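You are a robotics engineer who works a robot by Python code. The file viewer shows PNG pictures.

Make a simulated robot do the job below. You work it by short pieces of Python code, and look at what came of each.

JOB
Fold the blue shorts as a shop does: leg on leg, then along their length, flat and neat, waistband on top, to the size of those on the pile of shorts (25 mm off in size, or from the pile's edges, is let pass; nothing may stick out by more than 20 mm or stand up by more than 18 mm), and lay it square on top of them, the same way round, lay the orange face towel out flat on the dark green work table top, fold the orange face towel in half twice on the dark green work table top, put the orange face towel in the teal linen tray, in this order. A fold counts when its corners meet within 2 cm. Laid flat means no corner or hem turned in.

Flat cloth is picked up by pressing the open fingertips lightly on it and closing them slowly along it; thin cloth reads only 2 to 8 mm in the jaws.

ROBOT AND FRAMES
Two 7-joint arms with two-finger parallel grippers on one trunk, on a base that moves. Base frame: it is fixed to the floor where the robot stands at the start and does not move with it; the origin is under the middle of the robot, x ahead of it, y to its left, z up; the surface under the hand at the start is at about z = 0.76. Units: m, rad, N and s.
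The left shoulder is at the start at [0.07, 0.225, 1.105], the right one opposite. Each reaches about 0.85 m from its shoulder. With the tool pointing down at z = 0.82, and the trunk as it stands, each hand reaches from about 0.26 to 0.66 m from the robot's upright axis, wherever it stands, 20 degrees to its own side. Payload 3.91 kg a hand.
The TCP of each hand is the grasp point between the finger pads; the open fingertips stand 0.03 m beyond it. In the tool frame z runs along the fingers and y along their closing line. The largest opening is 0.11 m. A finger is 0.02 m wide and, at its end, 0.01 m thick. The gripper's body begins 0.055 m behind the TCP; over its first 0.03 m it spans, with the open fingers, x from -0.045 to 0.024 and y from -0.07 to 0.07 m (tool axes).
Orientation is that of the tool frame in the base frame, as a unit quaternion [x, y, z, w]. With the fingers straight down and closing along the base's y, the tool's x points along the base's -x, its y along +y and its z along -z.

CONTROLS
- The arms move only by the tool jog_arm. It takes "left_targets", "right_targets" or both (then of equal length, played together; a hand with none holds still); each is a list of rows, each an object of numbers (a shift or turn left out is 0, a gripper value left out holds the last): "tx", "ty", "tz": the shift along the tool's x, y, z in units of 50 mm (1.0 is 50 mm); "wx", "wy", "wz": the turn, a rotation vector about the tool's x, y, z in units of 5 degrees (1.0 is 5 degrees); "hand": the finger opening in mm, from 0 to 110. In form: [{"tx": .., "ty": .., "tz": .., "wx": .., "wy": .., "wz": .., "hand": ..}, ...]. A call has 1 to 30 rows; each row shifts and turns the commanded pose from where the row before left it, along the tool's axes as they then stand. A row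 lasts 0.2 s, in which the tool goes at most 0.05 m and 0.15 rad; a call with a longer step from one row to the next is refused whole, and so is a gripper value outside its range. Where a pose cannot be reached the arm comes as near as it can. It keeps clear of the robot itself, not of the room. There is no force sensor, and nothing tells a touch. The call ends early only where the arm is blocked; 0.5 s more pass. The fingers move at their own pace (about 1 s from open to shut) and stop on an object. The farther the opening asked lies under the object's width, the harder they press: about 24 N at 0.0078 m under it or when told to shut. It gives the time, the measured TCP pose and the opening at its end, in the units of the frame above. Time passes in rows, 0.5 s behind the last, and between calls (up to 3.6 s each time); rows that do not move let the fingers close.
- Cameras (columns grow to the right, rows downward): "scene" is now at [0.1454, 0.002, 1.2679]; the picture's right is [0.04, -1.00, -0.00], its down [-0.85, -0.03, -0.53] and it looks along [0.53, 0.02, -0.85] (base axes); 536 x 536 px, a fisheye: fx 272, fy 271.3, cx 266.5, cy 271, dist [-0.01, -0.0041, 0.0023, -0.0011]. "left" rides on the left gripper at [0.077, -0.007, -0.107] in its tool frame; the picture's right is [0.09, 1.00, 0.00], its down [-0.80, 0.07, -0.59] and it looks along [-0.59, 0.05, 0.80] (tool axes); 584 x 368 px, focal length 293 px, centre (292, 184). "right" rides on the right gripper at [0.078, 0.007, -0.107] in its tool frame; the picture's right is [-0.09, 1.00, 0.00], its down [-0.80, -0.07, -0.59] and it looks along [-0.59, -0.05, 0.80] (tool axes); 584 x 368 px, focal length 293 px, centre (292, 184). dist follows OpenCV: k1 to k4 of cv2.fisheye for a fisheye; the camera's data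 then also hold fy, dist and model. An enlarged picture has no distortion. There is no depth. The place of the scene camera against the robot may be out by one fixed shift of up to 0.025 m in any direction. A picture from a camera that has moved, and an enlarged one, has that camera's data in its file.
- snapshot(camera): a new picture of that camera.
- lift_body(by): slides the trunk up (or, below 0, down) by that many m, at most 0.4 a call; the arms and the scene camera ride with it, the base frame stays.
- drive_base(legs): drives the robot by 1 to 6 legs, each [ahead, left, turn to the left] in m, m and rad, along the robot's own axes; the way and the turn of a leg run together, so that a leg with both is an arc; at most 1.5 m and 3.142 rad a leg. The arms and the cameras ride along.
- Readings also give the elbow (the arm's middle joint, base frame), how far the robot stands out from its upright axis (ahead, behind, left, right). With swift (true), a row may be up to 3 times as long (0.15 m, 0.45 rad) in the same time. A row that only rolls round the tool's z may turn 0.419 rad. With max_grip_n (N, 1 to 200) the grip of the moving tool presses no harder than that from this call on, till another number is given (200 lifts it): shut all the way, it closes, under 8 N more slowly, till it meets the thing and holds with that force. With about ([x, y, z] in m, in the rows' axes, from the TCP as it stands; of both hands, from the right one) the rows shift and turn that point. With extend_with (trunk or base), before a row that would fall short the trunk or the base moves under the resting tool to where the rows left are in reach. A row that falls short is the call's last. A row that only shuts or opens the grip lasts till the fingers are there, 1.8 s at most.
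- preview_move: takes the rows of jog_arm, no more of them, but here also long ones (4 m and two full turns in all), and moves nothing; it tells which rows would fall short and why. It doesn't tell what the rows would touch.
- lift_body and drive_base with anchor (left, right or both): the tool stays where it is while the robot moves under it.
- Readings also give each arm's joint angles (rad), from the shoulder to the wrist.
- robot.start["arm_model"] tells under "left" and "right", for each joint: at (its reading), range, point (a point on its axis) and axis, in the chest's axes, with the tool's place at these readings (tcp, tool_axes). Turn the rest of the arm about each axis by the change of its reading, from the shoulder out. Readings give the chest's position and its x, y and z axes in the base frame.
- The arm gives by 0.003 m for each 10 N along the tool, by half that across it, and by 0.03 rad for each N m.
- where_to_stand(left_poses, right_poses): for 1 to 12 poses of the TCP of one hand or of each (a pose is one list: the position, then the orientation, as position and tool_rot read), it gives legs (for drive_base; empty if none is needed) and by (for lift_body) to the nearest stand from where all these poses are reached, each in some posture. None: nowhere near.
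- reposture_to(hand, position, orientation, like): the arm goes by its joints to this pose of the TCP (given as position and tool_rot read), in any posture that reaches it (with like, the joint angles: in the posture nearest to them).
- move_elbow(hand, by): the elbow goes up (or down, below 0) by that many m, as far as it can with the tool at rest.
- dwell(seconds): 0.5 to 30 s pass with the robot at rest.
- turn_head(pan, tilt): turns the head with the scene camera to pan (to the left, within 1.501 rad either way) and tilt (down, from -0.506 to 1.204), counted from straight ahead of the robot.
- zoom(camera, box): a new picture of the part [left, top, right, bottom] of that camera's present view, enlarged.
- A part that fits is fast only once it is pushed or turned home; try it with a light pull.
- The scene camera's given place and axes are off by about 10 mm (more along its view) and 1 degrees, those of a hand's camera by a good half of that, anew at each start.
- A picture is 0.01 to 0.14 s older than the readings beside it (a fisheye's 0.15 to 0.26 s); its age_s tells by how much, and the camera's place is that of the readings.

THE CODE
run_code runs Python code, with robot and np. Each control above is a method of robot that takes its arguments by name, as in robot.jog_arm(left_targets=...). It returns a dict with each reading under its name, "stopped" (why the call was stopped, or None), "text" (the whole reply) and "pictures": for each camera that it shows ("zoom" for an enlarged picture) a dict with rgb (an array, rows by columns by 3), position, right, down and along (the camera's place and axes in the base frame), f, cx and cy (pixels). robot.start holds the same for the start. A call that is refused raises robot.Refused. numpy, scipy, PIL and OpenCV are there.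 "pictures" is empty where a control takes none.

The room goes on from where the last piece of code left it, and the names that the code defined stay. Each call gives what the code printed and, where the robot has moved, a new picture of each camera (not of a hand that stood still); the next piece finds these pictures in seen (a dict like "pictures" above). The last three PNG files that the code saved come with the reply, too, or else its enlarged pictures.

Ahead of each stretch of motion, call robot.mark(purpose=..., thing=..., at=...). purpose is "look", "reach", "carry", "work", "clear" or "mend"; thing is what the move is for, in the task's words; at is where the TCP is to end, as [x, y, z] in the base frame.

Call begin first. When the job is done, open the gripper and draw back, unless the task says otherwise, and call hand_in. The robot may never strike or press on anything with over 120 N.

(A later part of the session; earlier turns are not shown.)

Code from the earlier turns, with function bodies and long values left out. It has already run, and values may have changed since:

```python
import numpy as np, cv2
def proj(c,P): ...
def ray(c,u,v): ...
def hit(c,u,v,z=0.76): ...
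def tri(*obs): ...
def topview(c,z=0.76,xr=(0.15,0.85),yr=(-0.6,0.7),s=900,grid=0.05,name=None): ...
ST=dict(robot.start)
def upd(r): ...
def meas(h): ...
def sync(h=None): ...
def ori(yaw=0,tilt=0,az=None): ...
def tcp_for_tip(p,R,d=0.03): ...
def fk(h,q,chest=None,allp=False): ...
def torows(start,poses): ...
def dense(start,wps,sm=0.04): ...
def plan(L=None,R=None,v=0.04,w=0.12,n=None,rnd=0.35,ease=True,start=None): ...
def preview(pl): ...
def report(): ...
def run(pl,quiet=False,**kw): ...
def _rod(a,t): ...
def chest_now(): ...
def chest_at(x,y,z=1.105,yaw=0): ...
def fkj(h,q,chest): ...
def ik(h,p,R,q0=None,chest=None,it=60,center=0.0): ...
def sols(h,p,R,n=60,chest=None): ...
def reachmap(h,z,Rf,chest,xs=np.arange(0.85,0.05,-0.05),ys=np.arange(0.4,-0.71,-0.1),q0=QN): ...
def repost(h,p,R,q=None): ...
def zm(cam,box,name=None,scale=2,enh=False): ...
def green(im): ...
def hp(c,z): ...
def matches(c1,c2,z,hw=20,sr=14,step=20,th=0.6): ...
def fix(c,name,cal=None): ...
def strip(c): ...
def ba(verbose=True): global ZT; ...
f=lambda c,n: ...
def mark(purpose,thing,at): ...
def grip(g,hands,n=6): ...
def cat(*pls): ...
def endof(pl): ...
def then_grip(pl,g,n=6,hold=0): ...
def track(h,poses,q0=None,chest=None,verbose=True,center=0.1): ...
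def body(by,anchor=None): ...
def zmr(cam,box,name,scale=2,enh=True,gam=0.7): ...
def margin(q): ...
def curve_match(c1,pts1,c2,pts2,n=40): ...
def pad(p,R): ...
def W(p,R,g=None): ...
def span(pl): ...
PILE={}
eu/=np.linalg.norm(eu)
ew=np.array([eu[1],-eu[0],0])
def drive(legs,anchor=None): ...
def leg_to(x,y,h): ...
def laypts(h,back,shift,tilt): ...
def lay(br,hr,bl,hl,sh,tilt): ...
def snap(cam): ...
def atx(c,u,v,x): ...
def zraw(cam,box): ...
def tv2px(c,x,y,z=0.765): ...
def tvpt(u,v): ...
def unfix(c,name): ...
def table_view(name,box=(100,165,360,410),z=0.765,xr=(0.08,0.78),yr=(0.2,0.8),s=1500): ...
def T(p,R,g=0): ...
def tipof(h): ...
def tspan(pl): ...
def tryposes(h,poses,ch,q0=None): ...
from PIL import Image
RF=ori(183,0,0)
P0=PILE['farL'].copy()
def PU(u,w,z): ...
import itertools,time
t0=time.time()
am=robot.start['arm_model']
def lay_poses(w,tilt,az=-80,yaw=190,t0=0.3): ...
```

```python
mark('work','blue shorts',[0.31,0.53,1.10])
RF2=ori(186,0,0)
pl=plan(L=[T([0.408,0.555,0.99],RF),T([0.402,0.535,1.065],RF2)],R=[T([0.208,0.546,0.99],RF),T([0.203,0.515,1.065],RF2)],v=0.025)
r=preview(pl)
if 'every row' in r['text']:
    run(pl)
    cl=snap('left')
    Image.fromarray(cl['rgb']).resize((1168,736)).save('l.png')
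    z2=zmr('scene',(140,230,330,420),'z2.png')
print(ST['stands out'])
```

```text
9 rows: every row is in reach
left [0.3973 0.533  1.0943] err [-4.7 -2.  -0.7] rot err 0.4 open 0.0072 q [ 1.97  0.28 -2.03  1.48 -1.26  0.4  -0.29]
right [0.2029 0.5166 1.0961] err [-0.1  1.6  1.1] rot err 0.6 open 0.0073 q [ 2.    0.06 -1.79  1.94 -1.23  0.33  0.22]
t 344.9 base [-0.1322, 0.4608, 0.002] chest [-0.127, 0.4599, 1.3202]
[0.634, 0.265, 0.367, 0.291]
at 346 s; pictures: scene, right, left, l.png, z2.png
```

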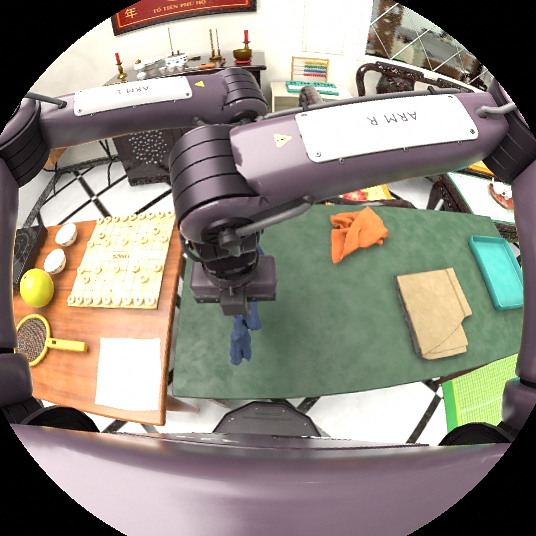

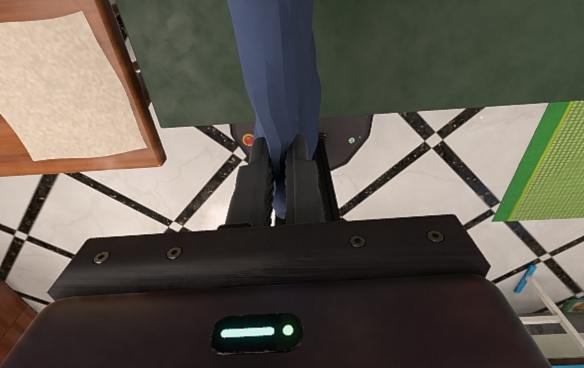

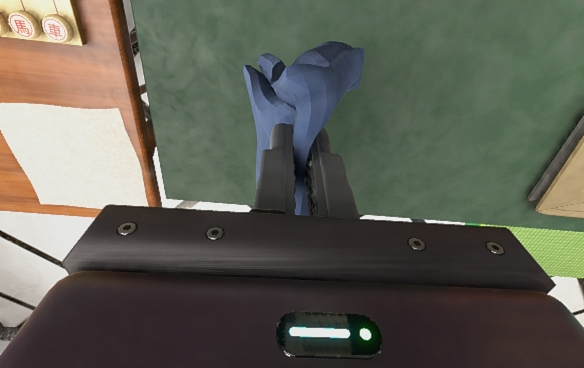

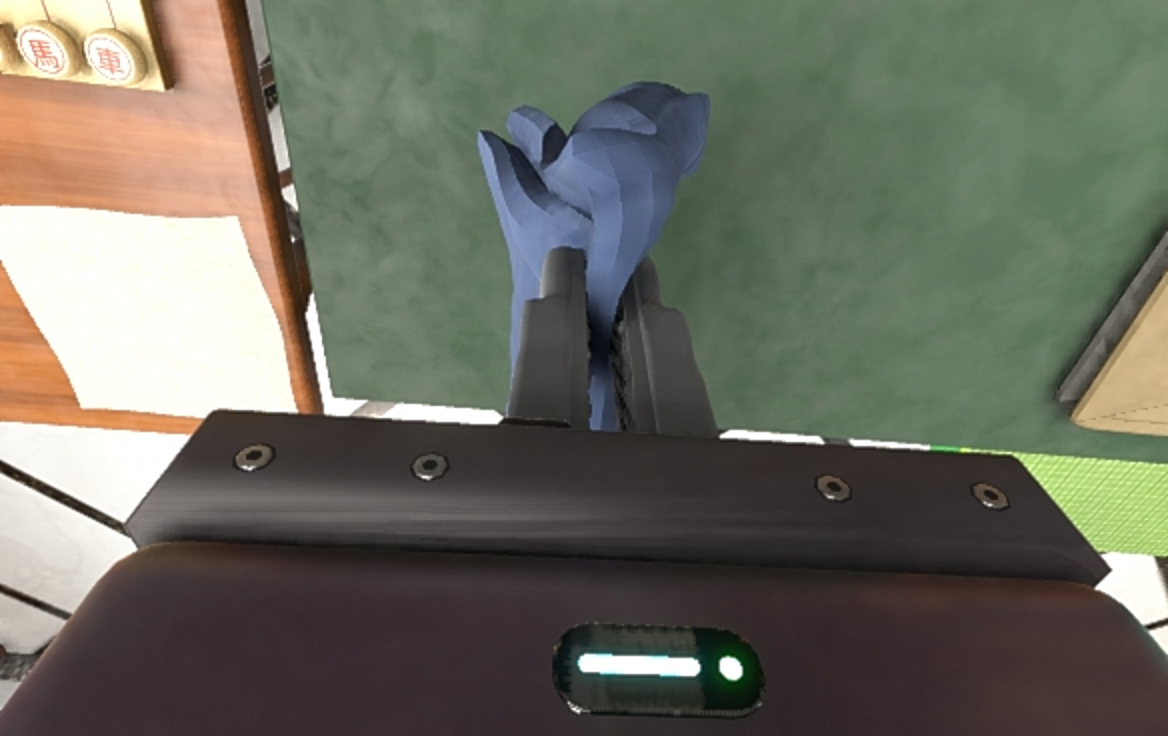

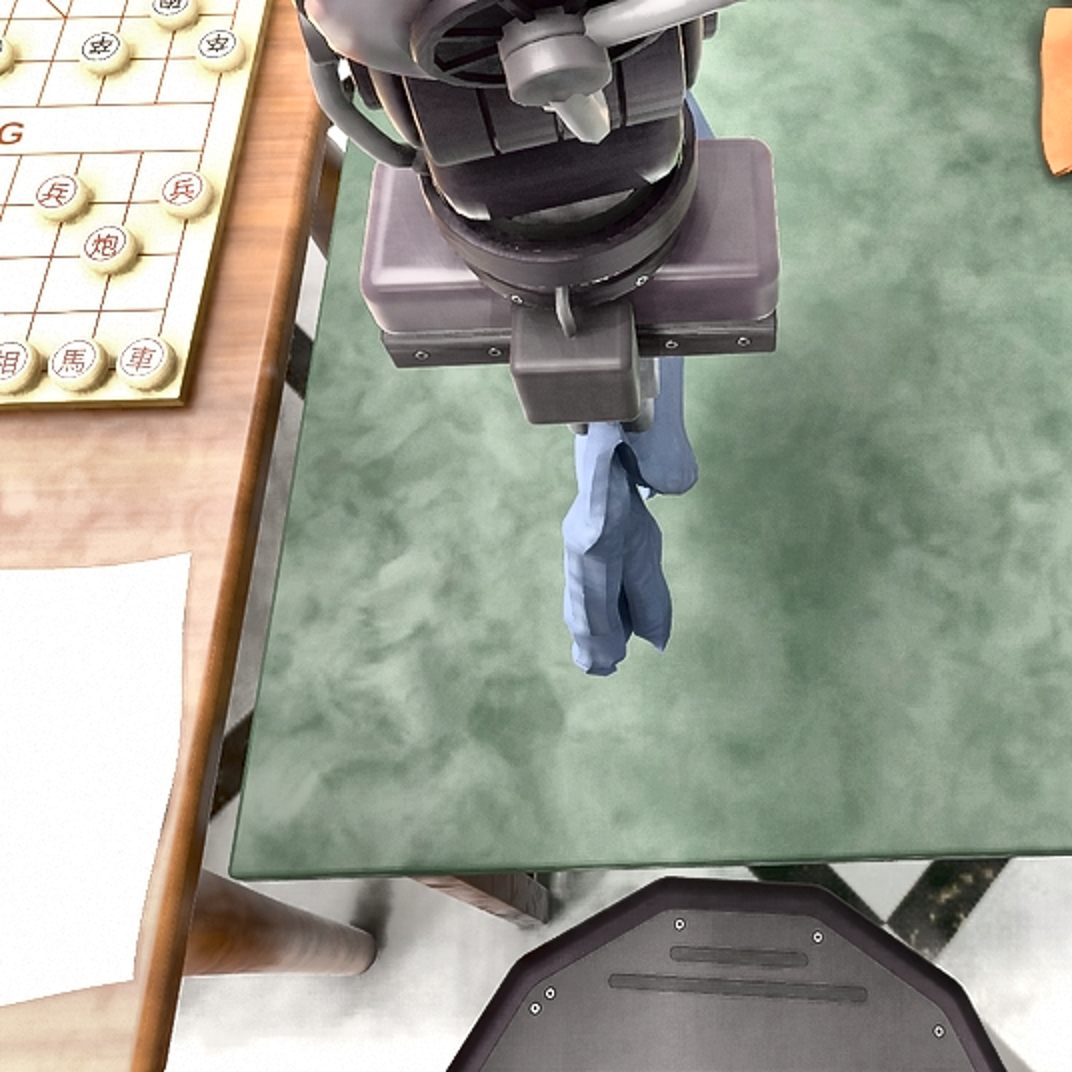

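```python
def lay_wps(h,w,t_end,az_end):
    out=[]
    for (u,z,tl,az) in [(0.275,1.045,38,-60),(0.2,0.975,38,-65),(0.11,0.885,(38+t_end)/2,-70),(0.03,0.797,t_end,az_end),(-0.02,0.82,t_end,az_end)]:
        Rr=ori(190,tl,az); out.append((tcp_for_tip(PU(u,w,z),Rr),Rr,0))
    return out
for (x,y,h) in [(-0.06,0.28,-0.75),(-0.05,0.28,-0.75),(-0.05,0.30,-0.8),(-0.04,0.30,-0.8),(-0.06,0.29,-0.65)]:
  for z in (1.32,):
        ch=chest_at(x,y,z,h)
        a=tryposes('left',lay_wps('left',0.042,45,-78),ch,q0=ST['left_joint angles']); b=tryposes('right',lay_wps('right',0.242,37,-72),ch,q0=ST['right_joint angles'])
        print((x,y,h),z,'L',np.round(a[0],3),a[1],'R',np.round(b[0],3),b[1])
```

```text
(-0.06, 0.28, -0.75) 1.32 L [ 0.   -0.58] [0.7, 1.1, -1.5, 1.7, -0.1, -0.3, -0.5] R [ 0.001 -0.02 ] [1.3, -0.4, -2.3, 1.4, -1.4, -0.6, -0.5]
(-0.05, 0.28, -0.75) 1.32 L [ 0.   -0.58] [0.7, 1.1, -1.5, 1.8, -0.0, -0.3, -0.5] R [ 0.001 -0.02 ] [1.3, -0.4, -2.3, 1.5, -1.4, -0.6, -0.4]
(-0.05, 0.3, -0.8) 1.32 L [ 0.   -0.59] [0.7, 1.1, -1.5, 1.8, -0.0, -0.3, -0.5] R [ 0.   -0.02] [1.3, -0.3, -2.3, 1.4, -1.4, -0.7, -0.5]
(-0.04, 0.3, -0.8) 1.32 L [ 0.   -0.59] [0.7, 1.1, -1.5, 1.8, -0.0, -0.3, -0.5] R [ 0.   -0.02] [1.3, -0.3, -2.3, 1.5, -1.4, -0.6, -0.5]
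(-0.06, 0.29, -0.65) 1.32 L [ 0.   -0.37] [0.6, 0.9, -1.4, 1.7, -0.2, -0.3, -0.6] R [ 0.   -0.02] [1.3, -0.3, -2.3, 1.5, -1.4, -0.6, -0.4]
at 346 s; pictures: none, as the robot has not moved
```

```python
mark('carry','blue shorts',[0.33,0.05,1.095])
drive([leg_to(-0.06,0.295,-0.72)])
report()
c=snap('scene'); Image.fromarray(c['rgb']).resize((1072,1072)).save('s.png')
```

```text
left [ 3.8420e-01 -7.0000e-04  1.0943e+00] err [0. 0. 0.] rot err 0.0 open 0.0072 q [ 1.97  0.28 -2.03  1.48 -1.26  0.4  -0.29]
right [0.2272 0.1141 1.0951] err [0. 0. 0.] rot err 0.0 open 0.0073 q [ 2.    0.06 -1.79  1.94 -1.24  0.33  0.22]
t 349.9 base [-0.0631, 0.2937, -0.72] chest [-0.0579, 0.2918, 1.3206]
at 351 s; pictures: scene, right, left, s.png
```

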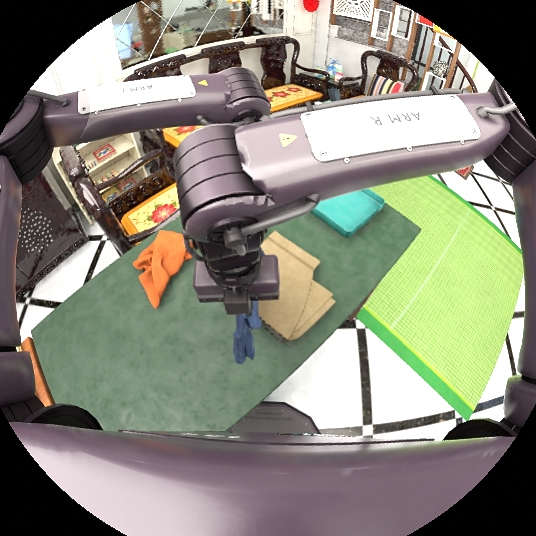

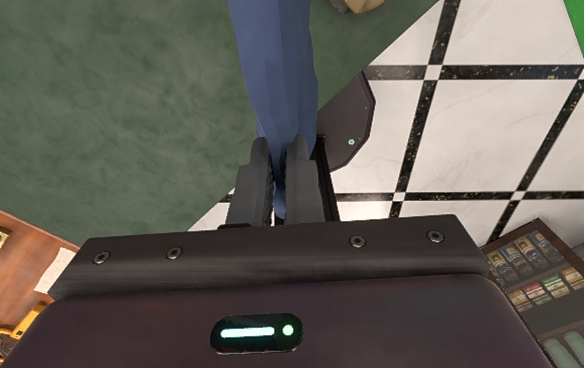

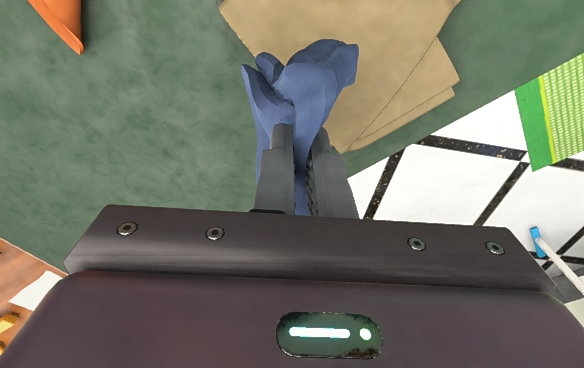

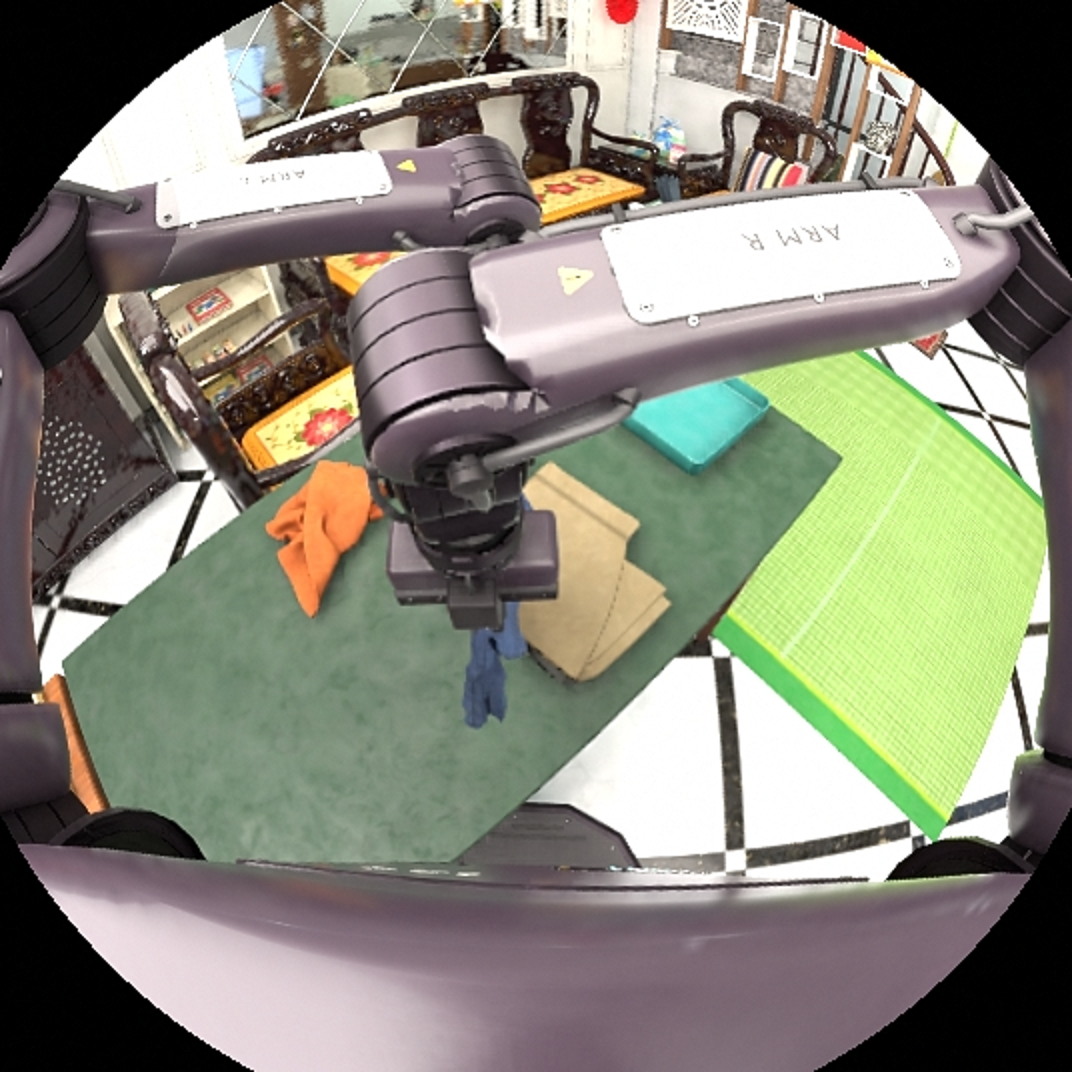

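```python
zs=zmr('scene',(240,215,350,350),'z2.png')
cl=snap('left')
from PIL import ImageDraw
for nm,cam,sc in (('z2.png',zs,1),('l.png',cl,2)):
    im=Image.open(nm).convert('RGB') if sc==1 else Image.fromarray(cam['rgb']).resize((1168,736))
    d=ImageDraw.Draw(im)
    for k,p_ in PILE.items():
        uv=np.array(proj(cam,p_))[:2]*sc
        d.ellipse([uv[0]-4,uv[1]-4,uv[0]+4,uv[1]+4],outline=(255,0,0)); d.text((uv[0]+5,uv[1]),k,fill=(255,0,0))
    im.save(nm)
tl,tr=tipof('left'),tipof('right'); print(tl,tr,np.linalg.norm(tl-tr))
```

```text
[ 3.84371535e-01 -7.54538527e-04  1.06430054e+00] [0.22710609 0.11400423 1.0651003 ] 0.19468599053534522
at 353 s; pictures: z2.png, l.png
```

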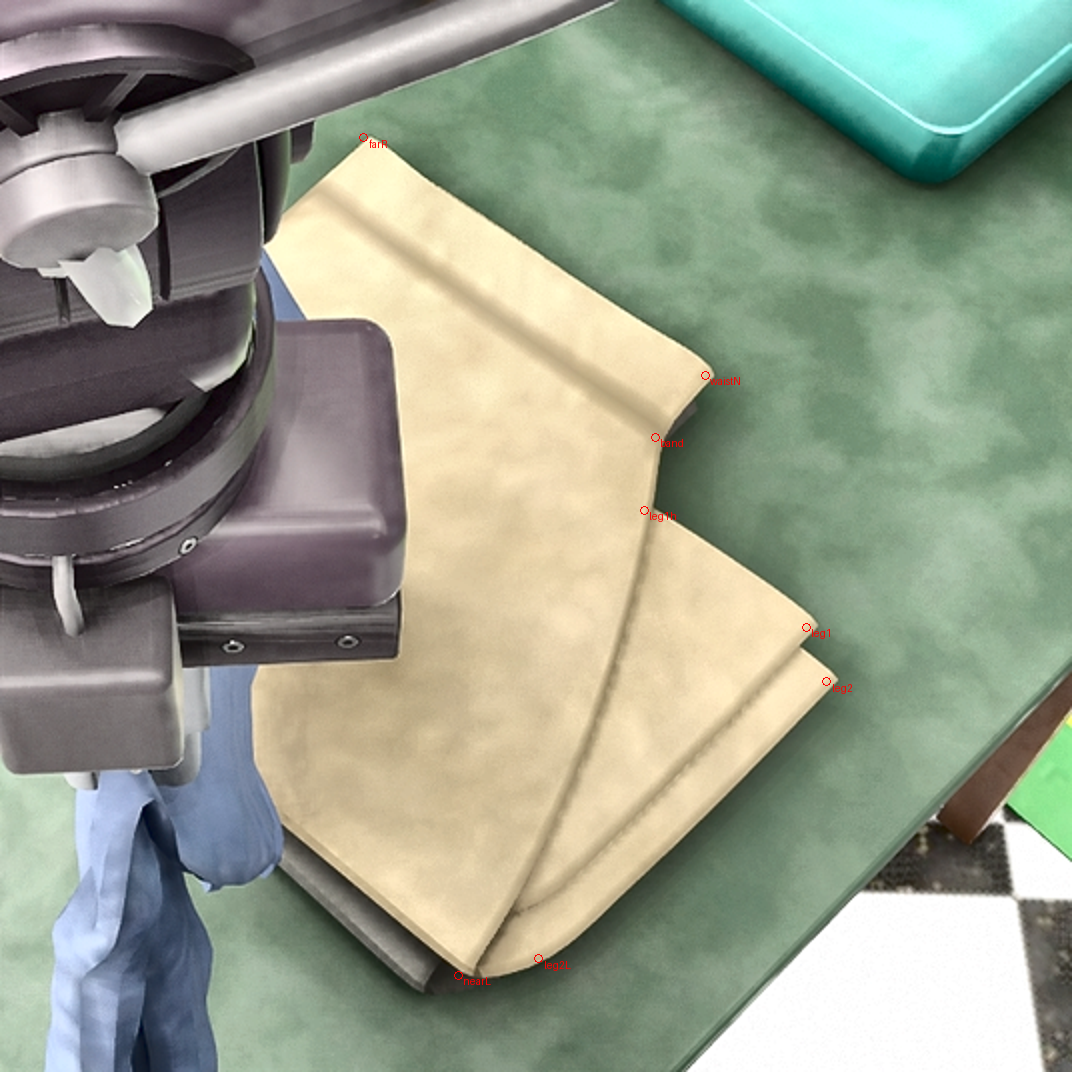

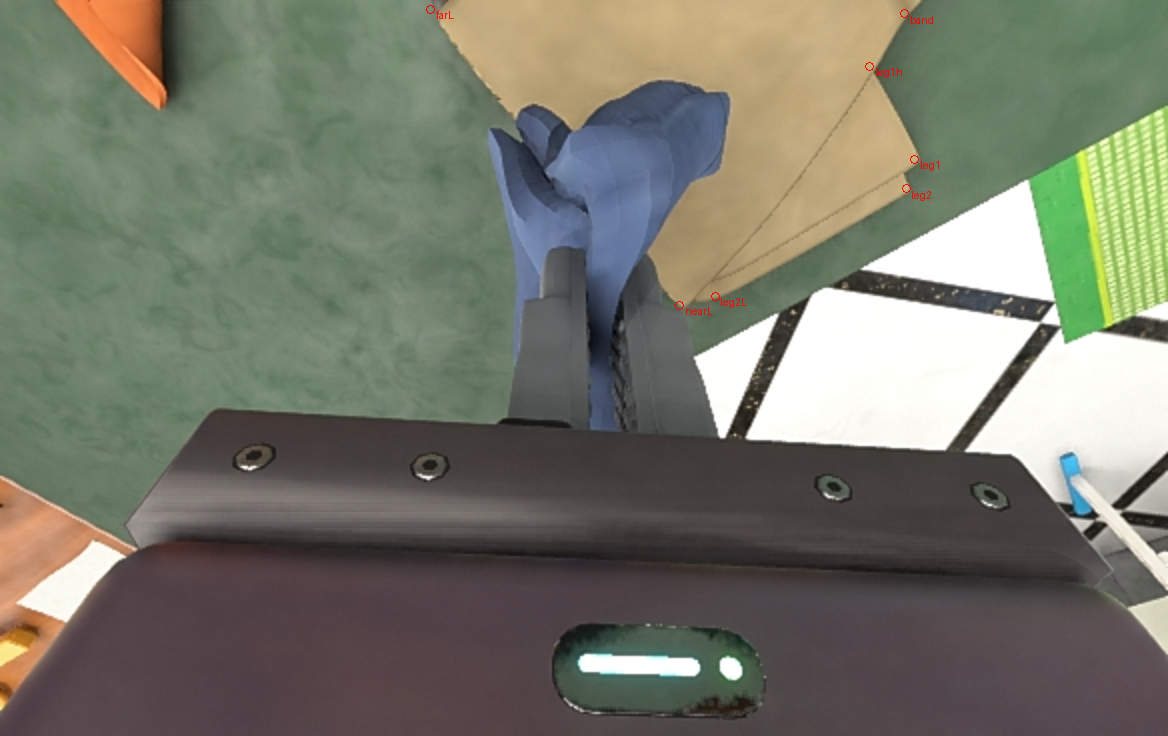

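```python
def pair(mid,ang,d=0.198):
    e=np.array([np.cos(np.radians(ang)),np.sin(np.radians(ang)),0]); mid=np.array(mid,float)
    return mid+e*d/2, mid-e*d/2
m0=(tl+tr)/2; a0=np.degrees(np.arctan2(*(tl-tr)[[1,0]]))
m1=PU(0.265,0.142,1.062); a1=10.2
y0=186-41.25
Lw=[];Rw_=[]
for s in (0.25,0.5,0.75,1.0):
    m=m0+(m1-m0)*s; m[2]+=0.008*np.sin(np.pi*s); an=a0+(a1-a0)*s
    pL,pR=pair(m,an)
    Rr=ori(y0+(190-y0)*s,36*s,an-72)
    Lw.append(T(pL,Rr)); Rw_.append(T(pR,Rr))
pl=plan(L=Lw,R=Rw_,v=0.028,w=0.09)
r=preview(pl)
if 'every row' in r['text']:
    mark('carry','blue shorts',m1+[0,0,0.025])
    run(pl)
    c=snap('scene'); Image.fromarray(c['rgb']).resize((1072,1072)).save('s.png')
else: print(r['text'])
```

```text
14 rows: every row is in reach
left [ 0.4674 -0.1928  1.0848] err [ 1.2 -0.2 -1.5] rot err 0.4 open 0.0072 q [ 1.69  0.1  -1.88  0.98 -0.85 -0.08  0.25]
right [ 0.271  -0.2266  1.0864] err [-0.3  1.1  0.1] rot err 0.3 open 0.0072 q [ 2.03  0.46 -2.2   1.76 -1.11 -0.3  -1.22]
t 357.2 base [-0.0631, 0.2936, -0.72] chest [-0.0574, 0.29, 1.3196]
at 358 s; pictures: scene, right, left, s.png
```

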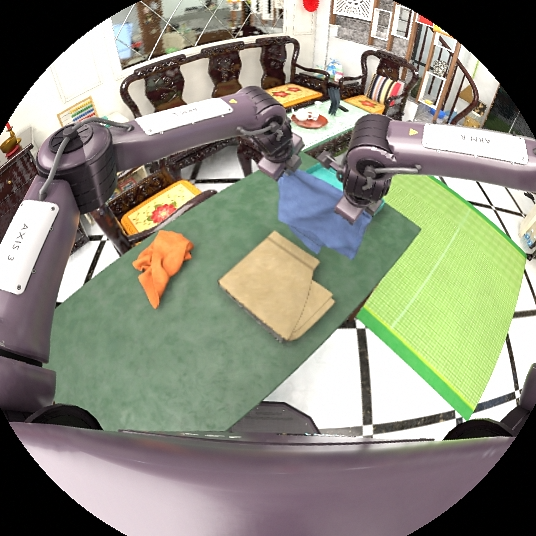

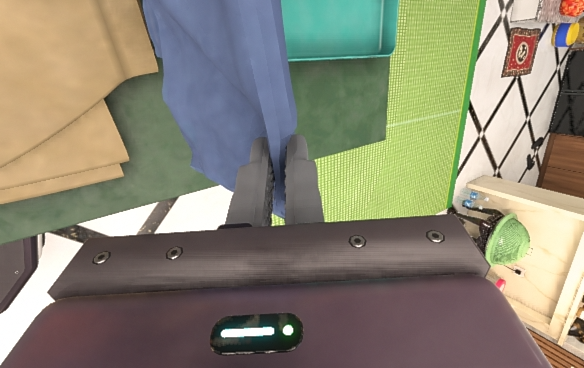

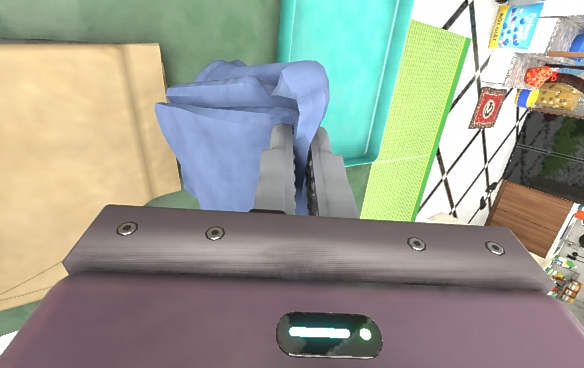

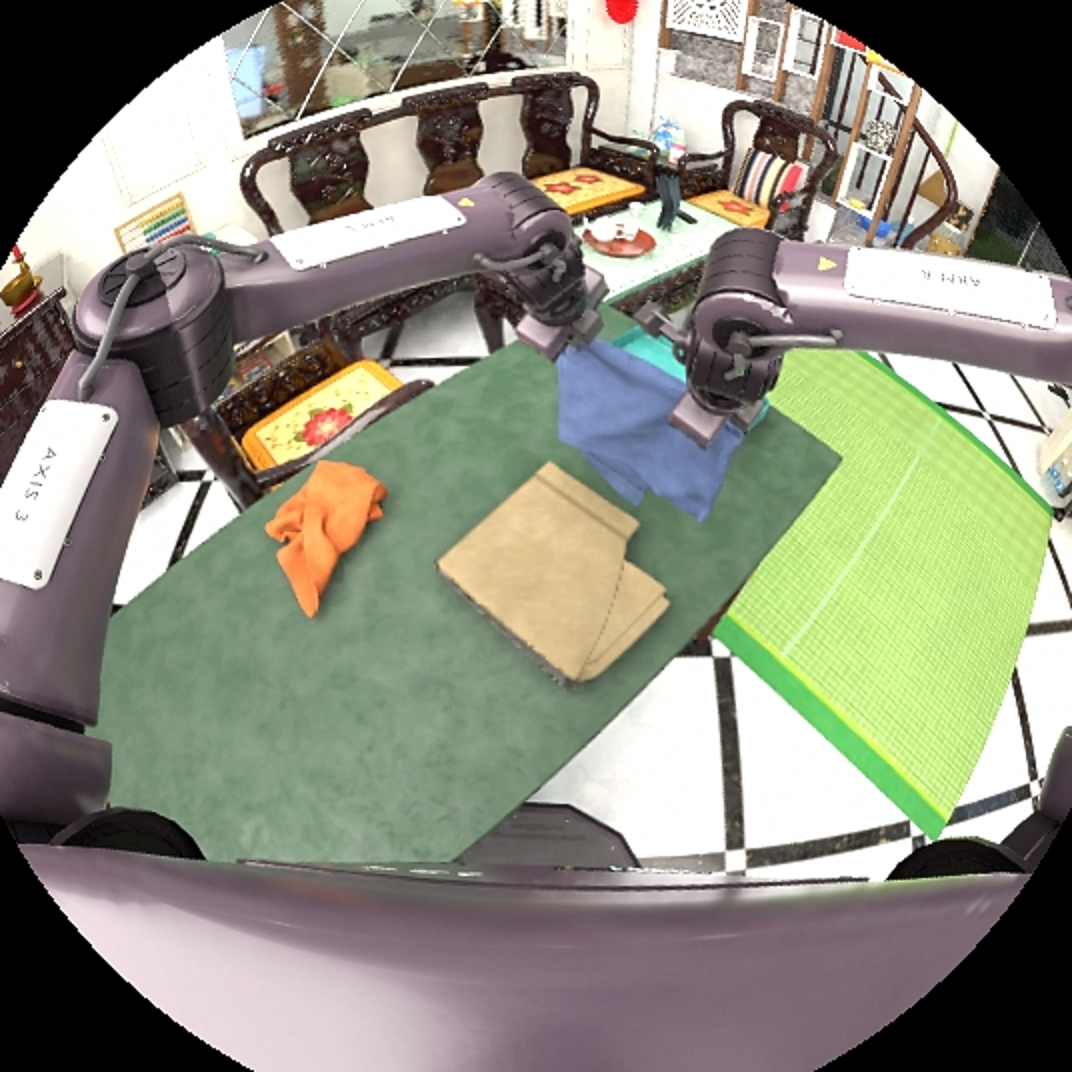

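```python
zs=zmr('scene',(265,165,385,285),'z1.png')
zr=zmr('right',(110,0,330,200),'z2.png')
zl=zmr('left',(130,20,350,220),'z3.png')
```

```text
at 359 s; pictures: z1.png, z2.png, z3.png
```

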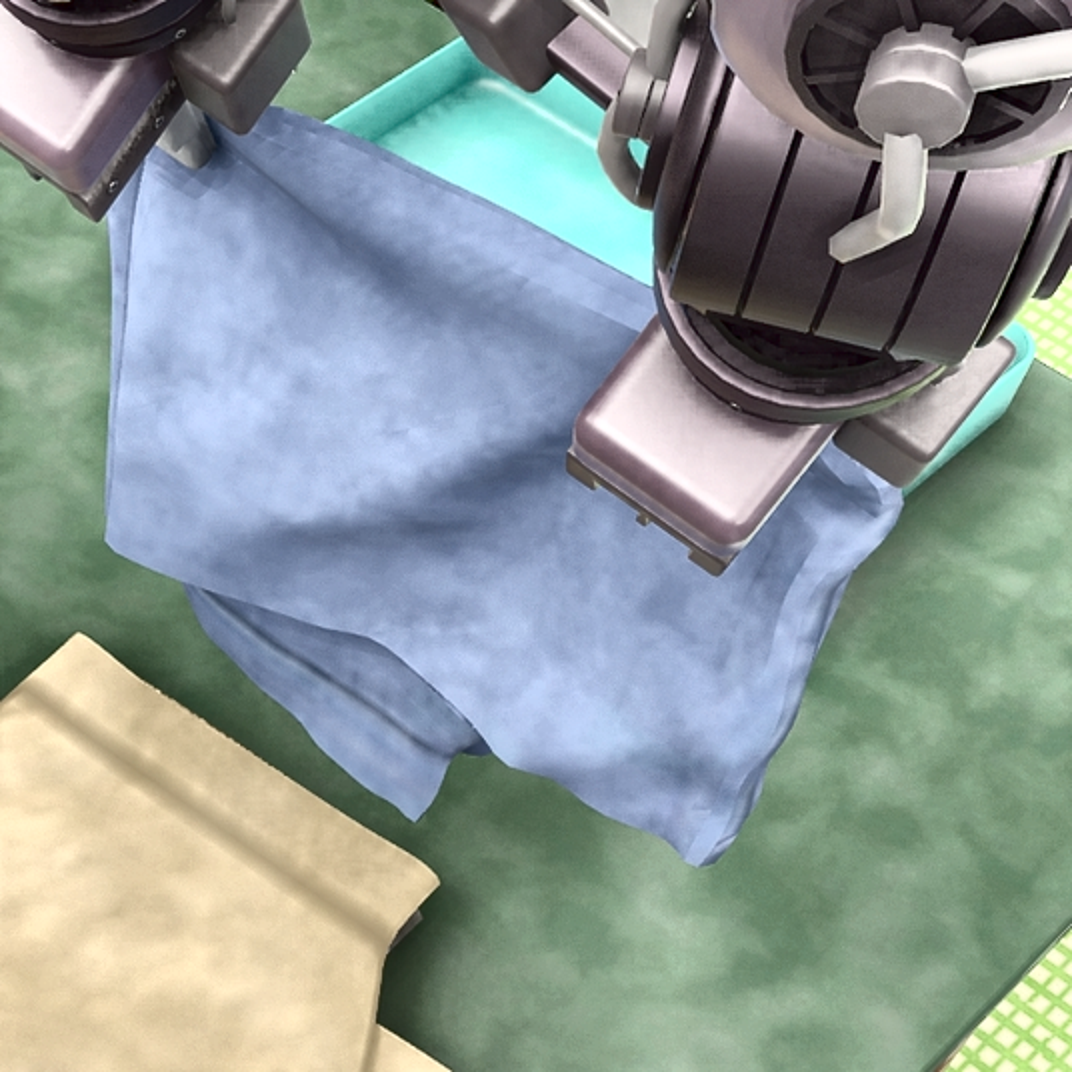

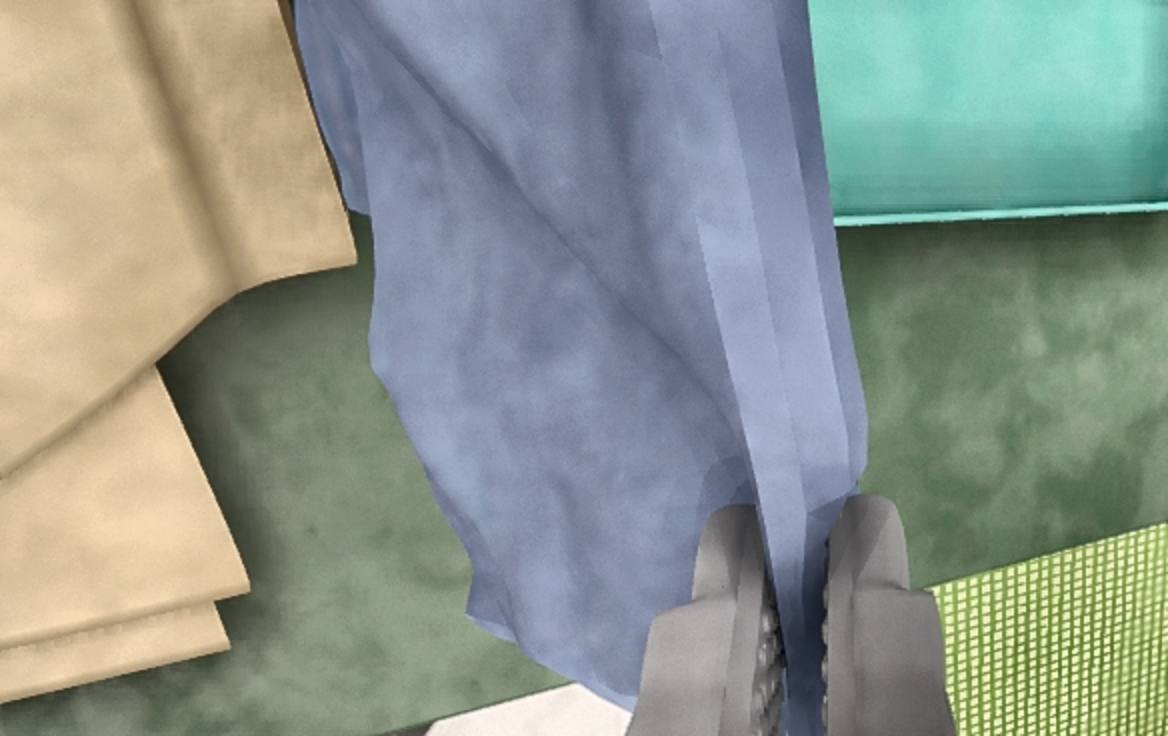

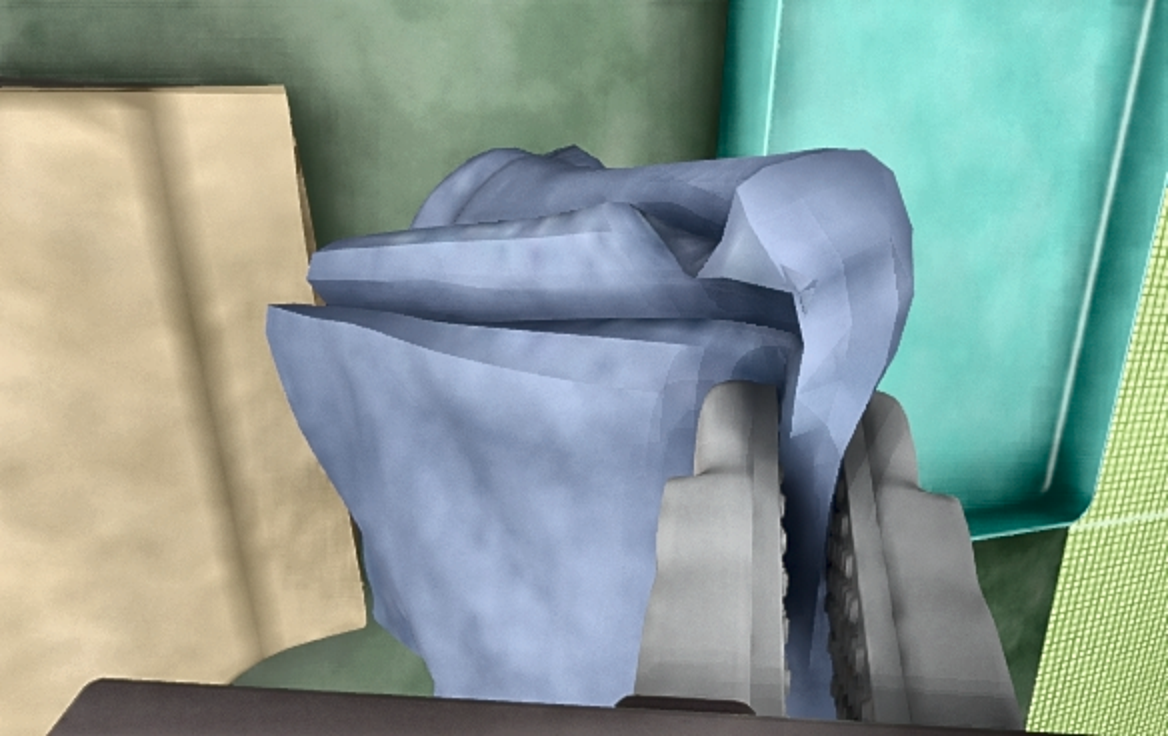

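```python
def UW(p): 
    d=np.asarray(p)-P0; return np.array([d@eu,d@ew,p[2]]).round(3)
def tr_(name,*a):
    p,e=tri(*a); print(name,p.round(3),'uwz',UW(p),e.round(4)); return p
tr_('waist near A',(zs,418,821),(zr,346,208))
tr_('hem outer B',(zs,700,866),(zr,466,615))
tr_('hem inner B',(zs,106,541),(zl,267,306))
tr_('pile farR',(zs,79,632),(zl,285,87))
tr_('pile waistN',(zs,440,881),(zl,366,627),(zr,357,263))
tr_('pile leg1h',(zs,379,1022),(zr,157,365))
for z in (0.81,0.83,0.85): print(z,UW(hit(zl,578,146,z)),UW(hit(zl,415,225,z)),UW(hit(zs,187,588,z)))
```

```text
waist near A [ 0.338 -0.229  0.813] uwz [0.262 0.181 0.813] [0.0003 0.0003]
hem outer B [ 0.229 -0.23   0.905] uwz [0.243 0.288 0.905] [0.0016 0.0016]
hem inner B [ 0.466 -0.172  0.899] uwz [0.228 0.045 0.899] [0.0021 0.0021]
pile farR [ 0.518 -0.205  0.777] uwz [ 0.27  -0.001  0.777] [0.0026 0.0026]
pile waistN [ 0.325 -0.236  0.778] uwz [0.266 0.195 0.778] [0.0015 0.0019 0.0017]
pile leg1h [ 0.292 -0.171  0.782] uwz [0.196 0.216 0.782] [0.0004 0.0004]
0.81 [0.355 0.015 0.81 ] [0.294 0.038 0.81 ] [0.298 0.037 0.81 ]
0.83 [0.345 0.014 0.83 ] [0.287 0.035 0.83 ] [0.284 0.047 0.83 ]
0.85 [0.335 0.012 0.85 ] [0.281 0.033 0.85 ] [0.269 0.057 0.85 ]
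at 359 s; pictures: none, as the robot has not moved
```

```python
def laywp(u,z,tl_,tr__,azl,azr,wc=0.142,d=0.198):
    return T(PU(u,wc-d/2,z),ori(190,tl_,azl)),T(PU(u,wc+d/2,z),ori(190,tr__,azr))
ws=[laywp(0.298,1.04,38,36,-62,-62),laywp(0.288,1.012,38,36,-63,-63),laywp(0.215,0.948,38,36,-66,-66)]
pl=plan(L=[w_[0] for w_ in ws],R=[w_[1] for w_ in ws],v=0.014)
r=preview(pl)
if 'every row' in r['text']:
    mark('carry','blue shorts',PU(0.2,0.142,0.97))
    run(pl)
    zs=zmr('scene',(225,185,365,325),'z1.png')
    zl=zmr('left',(60,0,400,220),'z3.png')
else: print(r['text'])
```

```text
13 rows: every row is in reach
left [ 0.4585 -0.139   0.9712] err [ 0.3  3.1 -0.4] rot err 0.6 open 0.0072 q [ 1.52  0.28 -1.98  1.2  -0.57 -0.25  0.23]
right [ 0.2631 -0.177   0.9727] err [-0.5  0.9  0.4] rot err 0.2 open 0.0072 q [ 1.73  0.33 -2.2   1.69 -1.12 -0.53 -1.09]
t 362.4 base [-0.0631, 0.2936, -0.72] chest [-0.0586, 0.2913, 1.321]
at 363 s; pictures: scene, right, left, z1.png, z3.png
```

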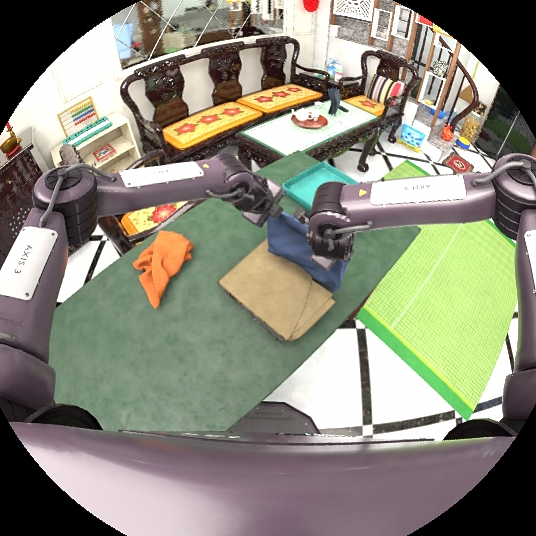

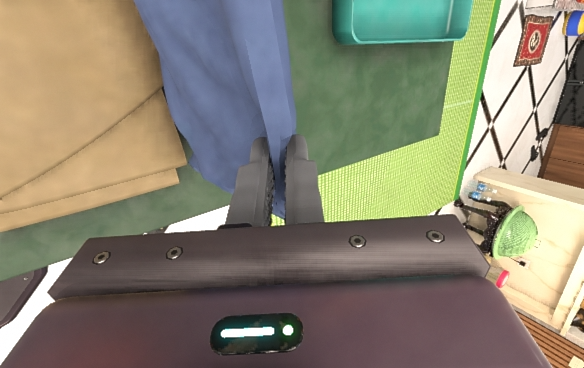

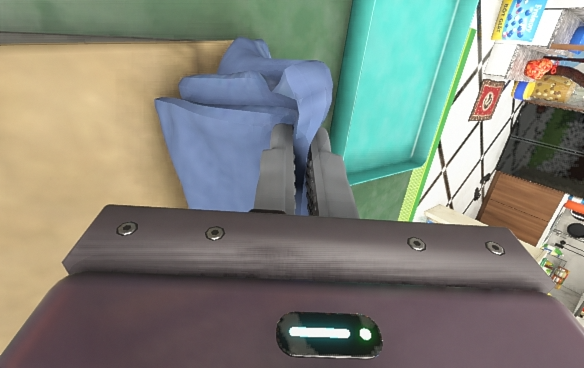

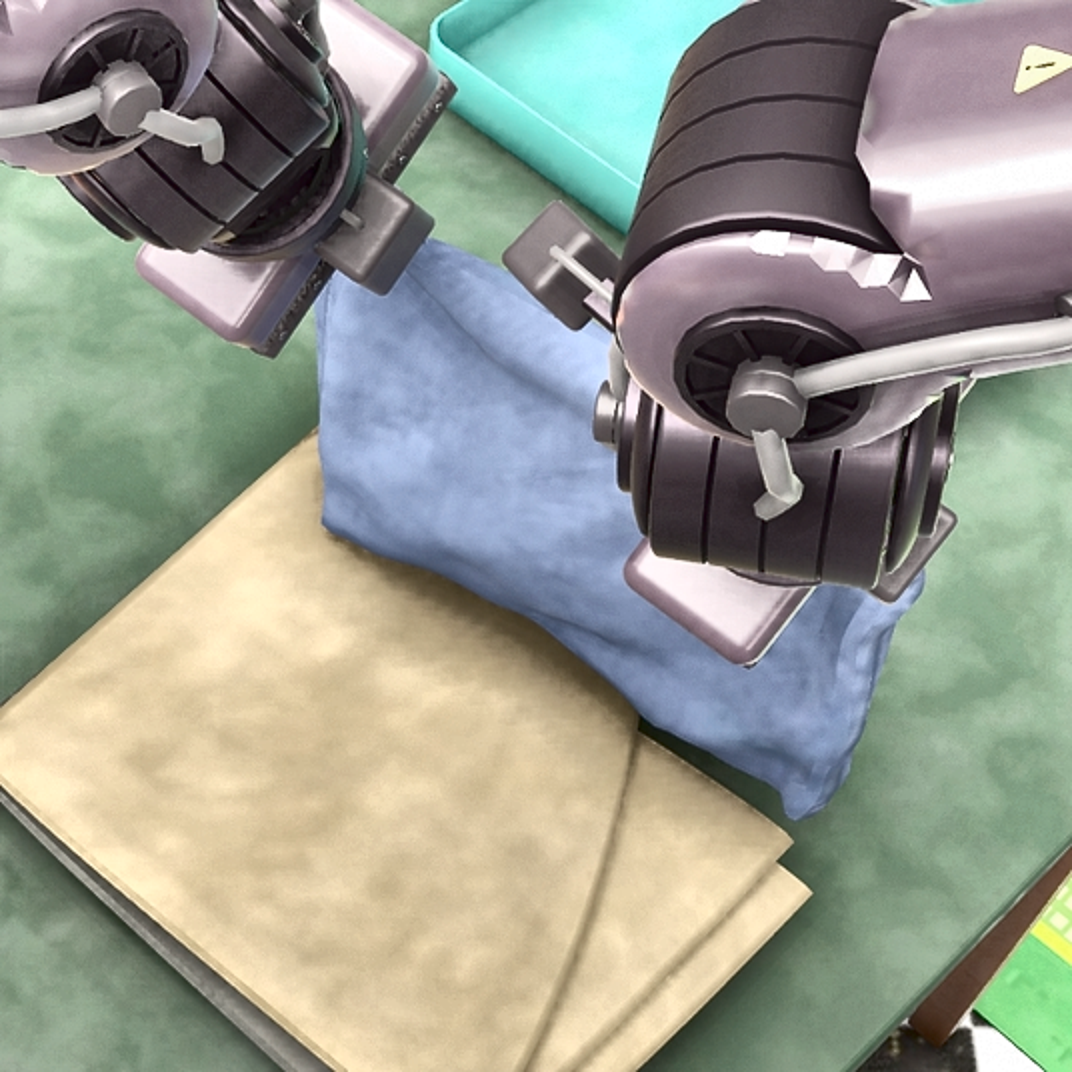

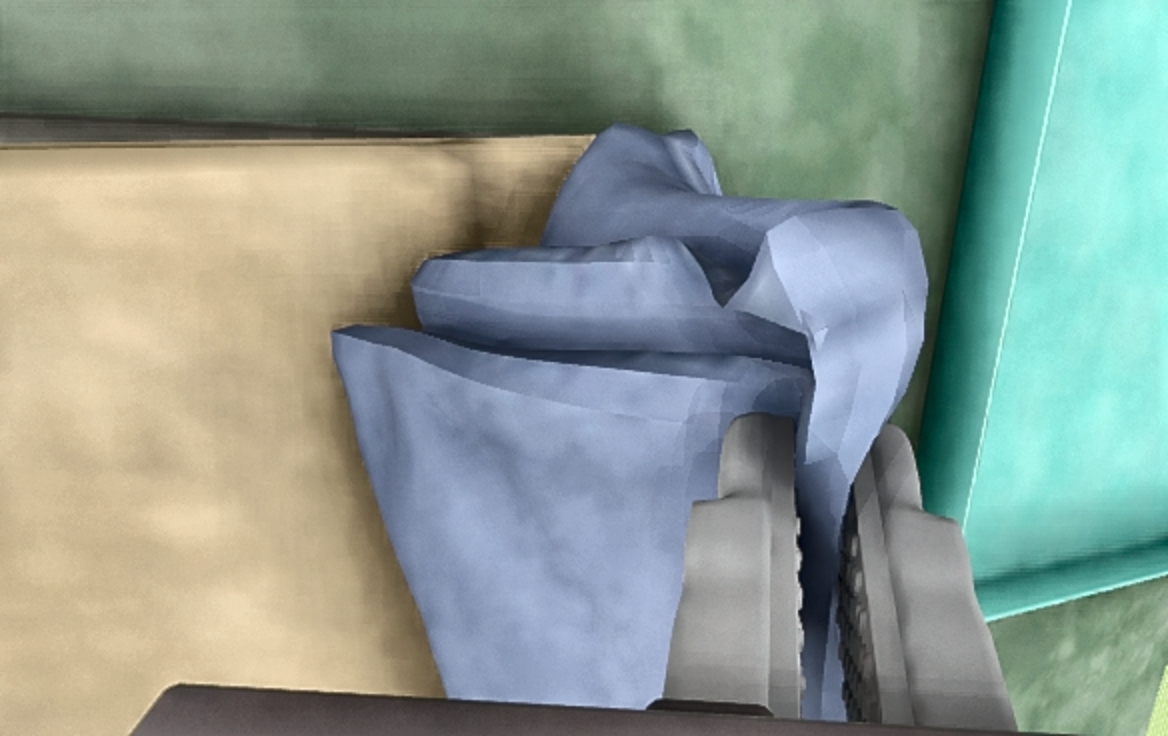

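```python
ws=[laywp(0.178,0.937,39,36,-68,-67),laywp(0.135,0.908,40,36,-70,-68),laywp(0.108,0.882,41,36,-72,-69)]
pl=plan(L=[w_[0] for w_ in ws],R=[w_[1] for w_ in ws],v=0.012)
r=preview(pl)
if 'every row' in r['text']:
    mark('carry','blue shorts',PU(0.09,0.142,0.905))
    run(pl)
    zs=zmr('scene',(215,205,355,345),'z1.png')
    zl=zmr('left',(100,0,440,220),'z3.png')
    zr=zmr('right',(100,0,440,220),'z2.png')
else: print(r['text'])
```

```text
12 rows: every row is in reach
left [ 0.4424 -0.0342  0.9042] err [ 1.7  0.7 -0.4] rot err 0.4 open 0.0072 q [ 1.42  0.59 -2.1   1.54 -0.26 -0.36  0.11]
right [ 0.2445 -0.0692  0.907 ] err [-1.1  3.   0.7] rot err 0.3 open 0.0072 q [ 1.53  0.06 -2.18  1.65 -1.31 -0.64 -0.76]
t 366.5 base [-0.0631, 0.2936, -0.72] chest [-0.057, 0.293, 1.3203]
at 367 s; pictures: scene, right, left, z1.png, z3.png, z2.png
```

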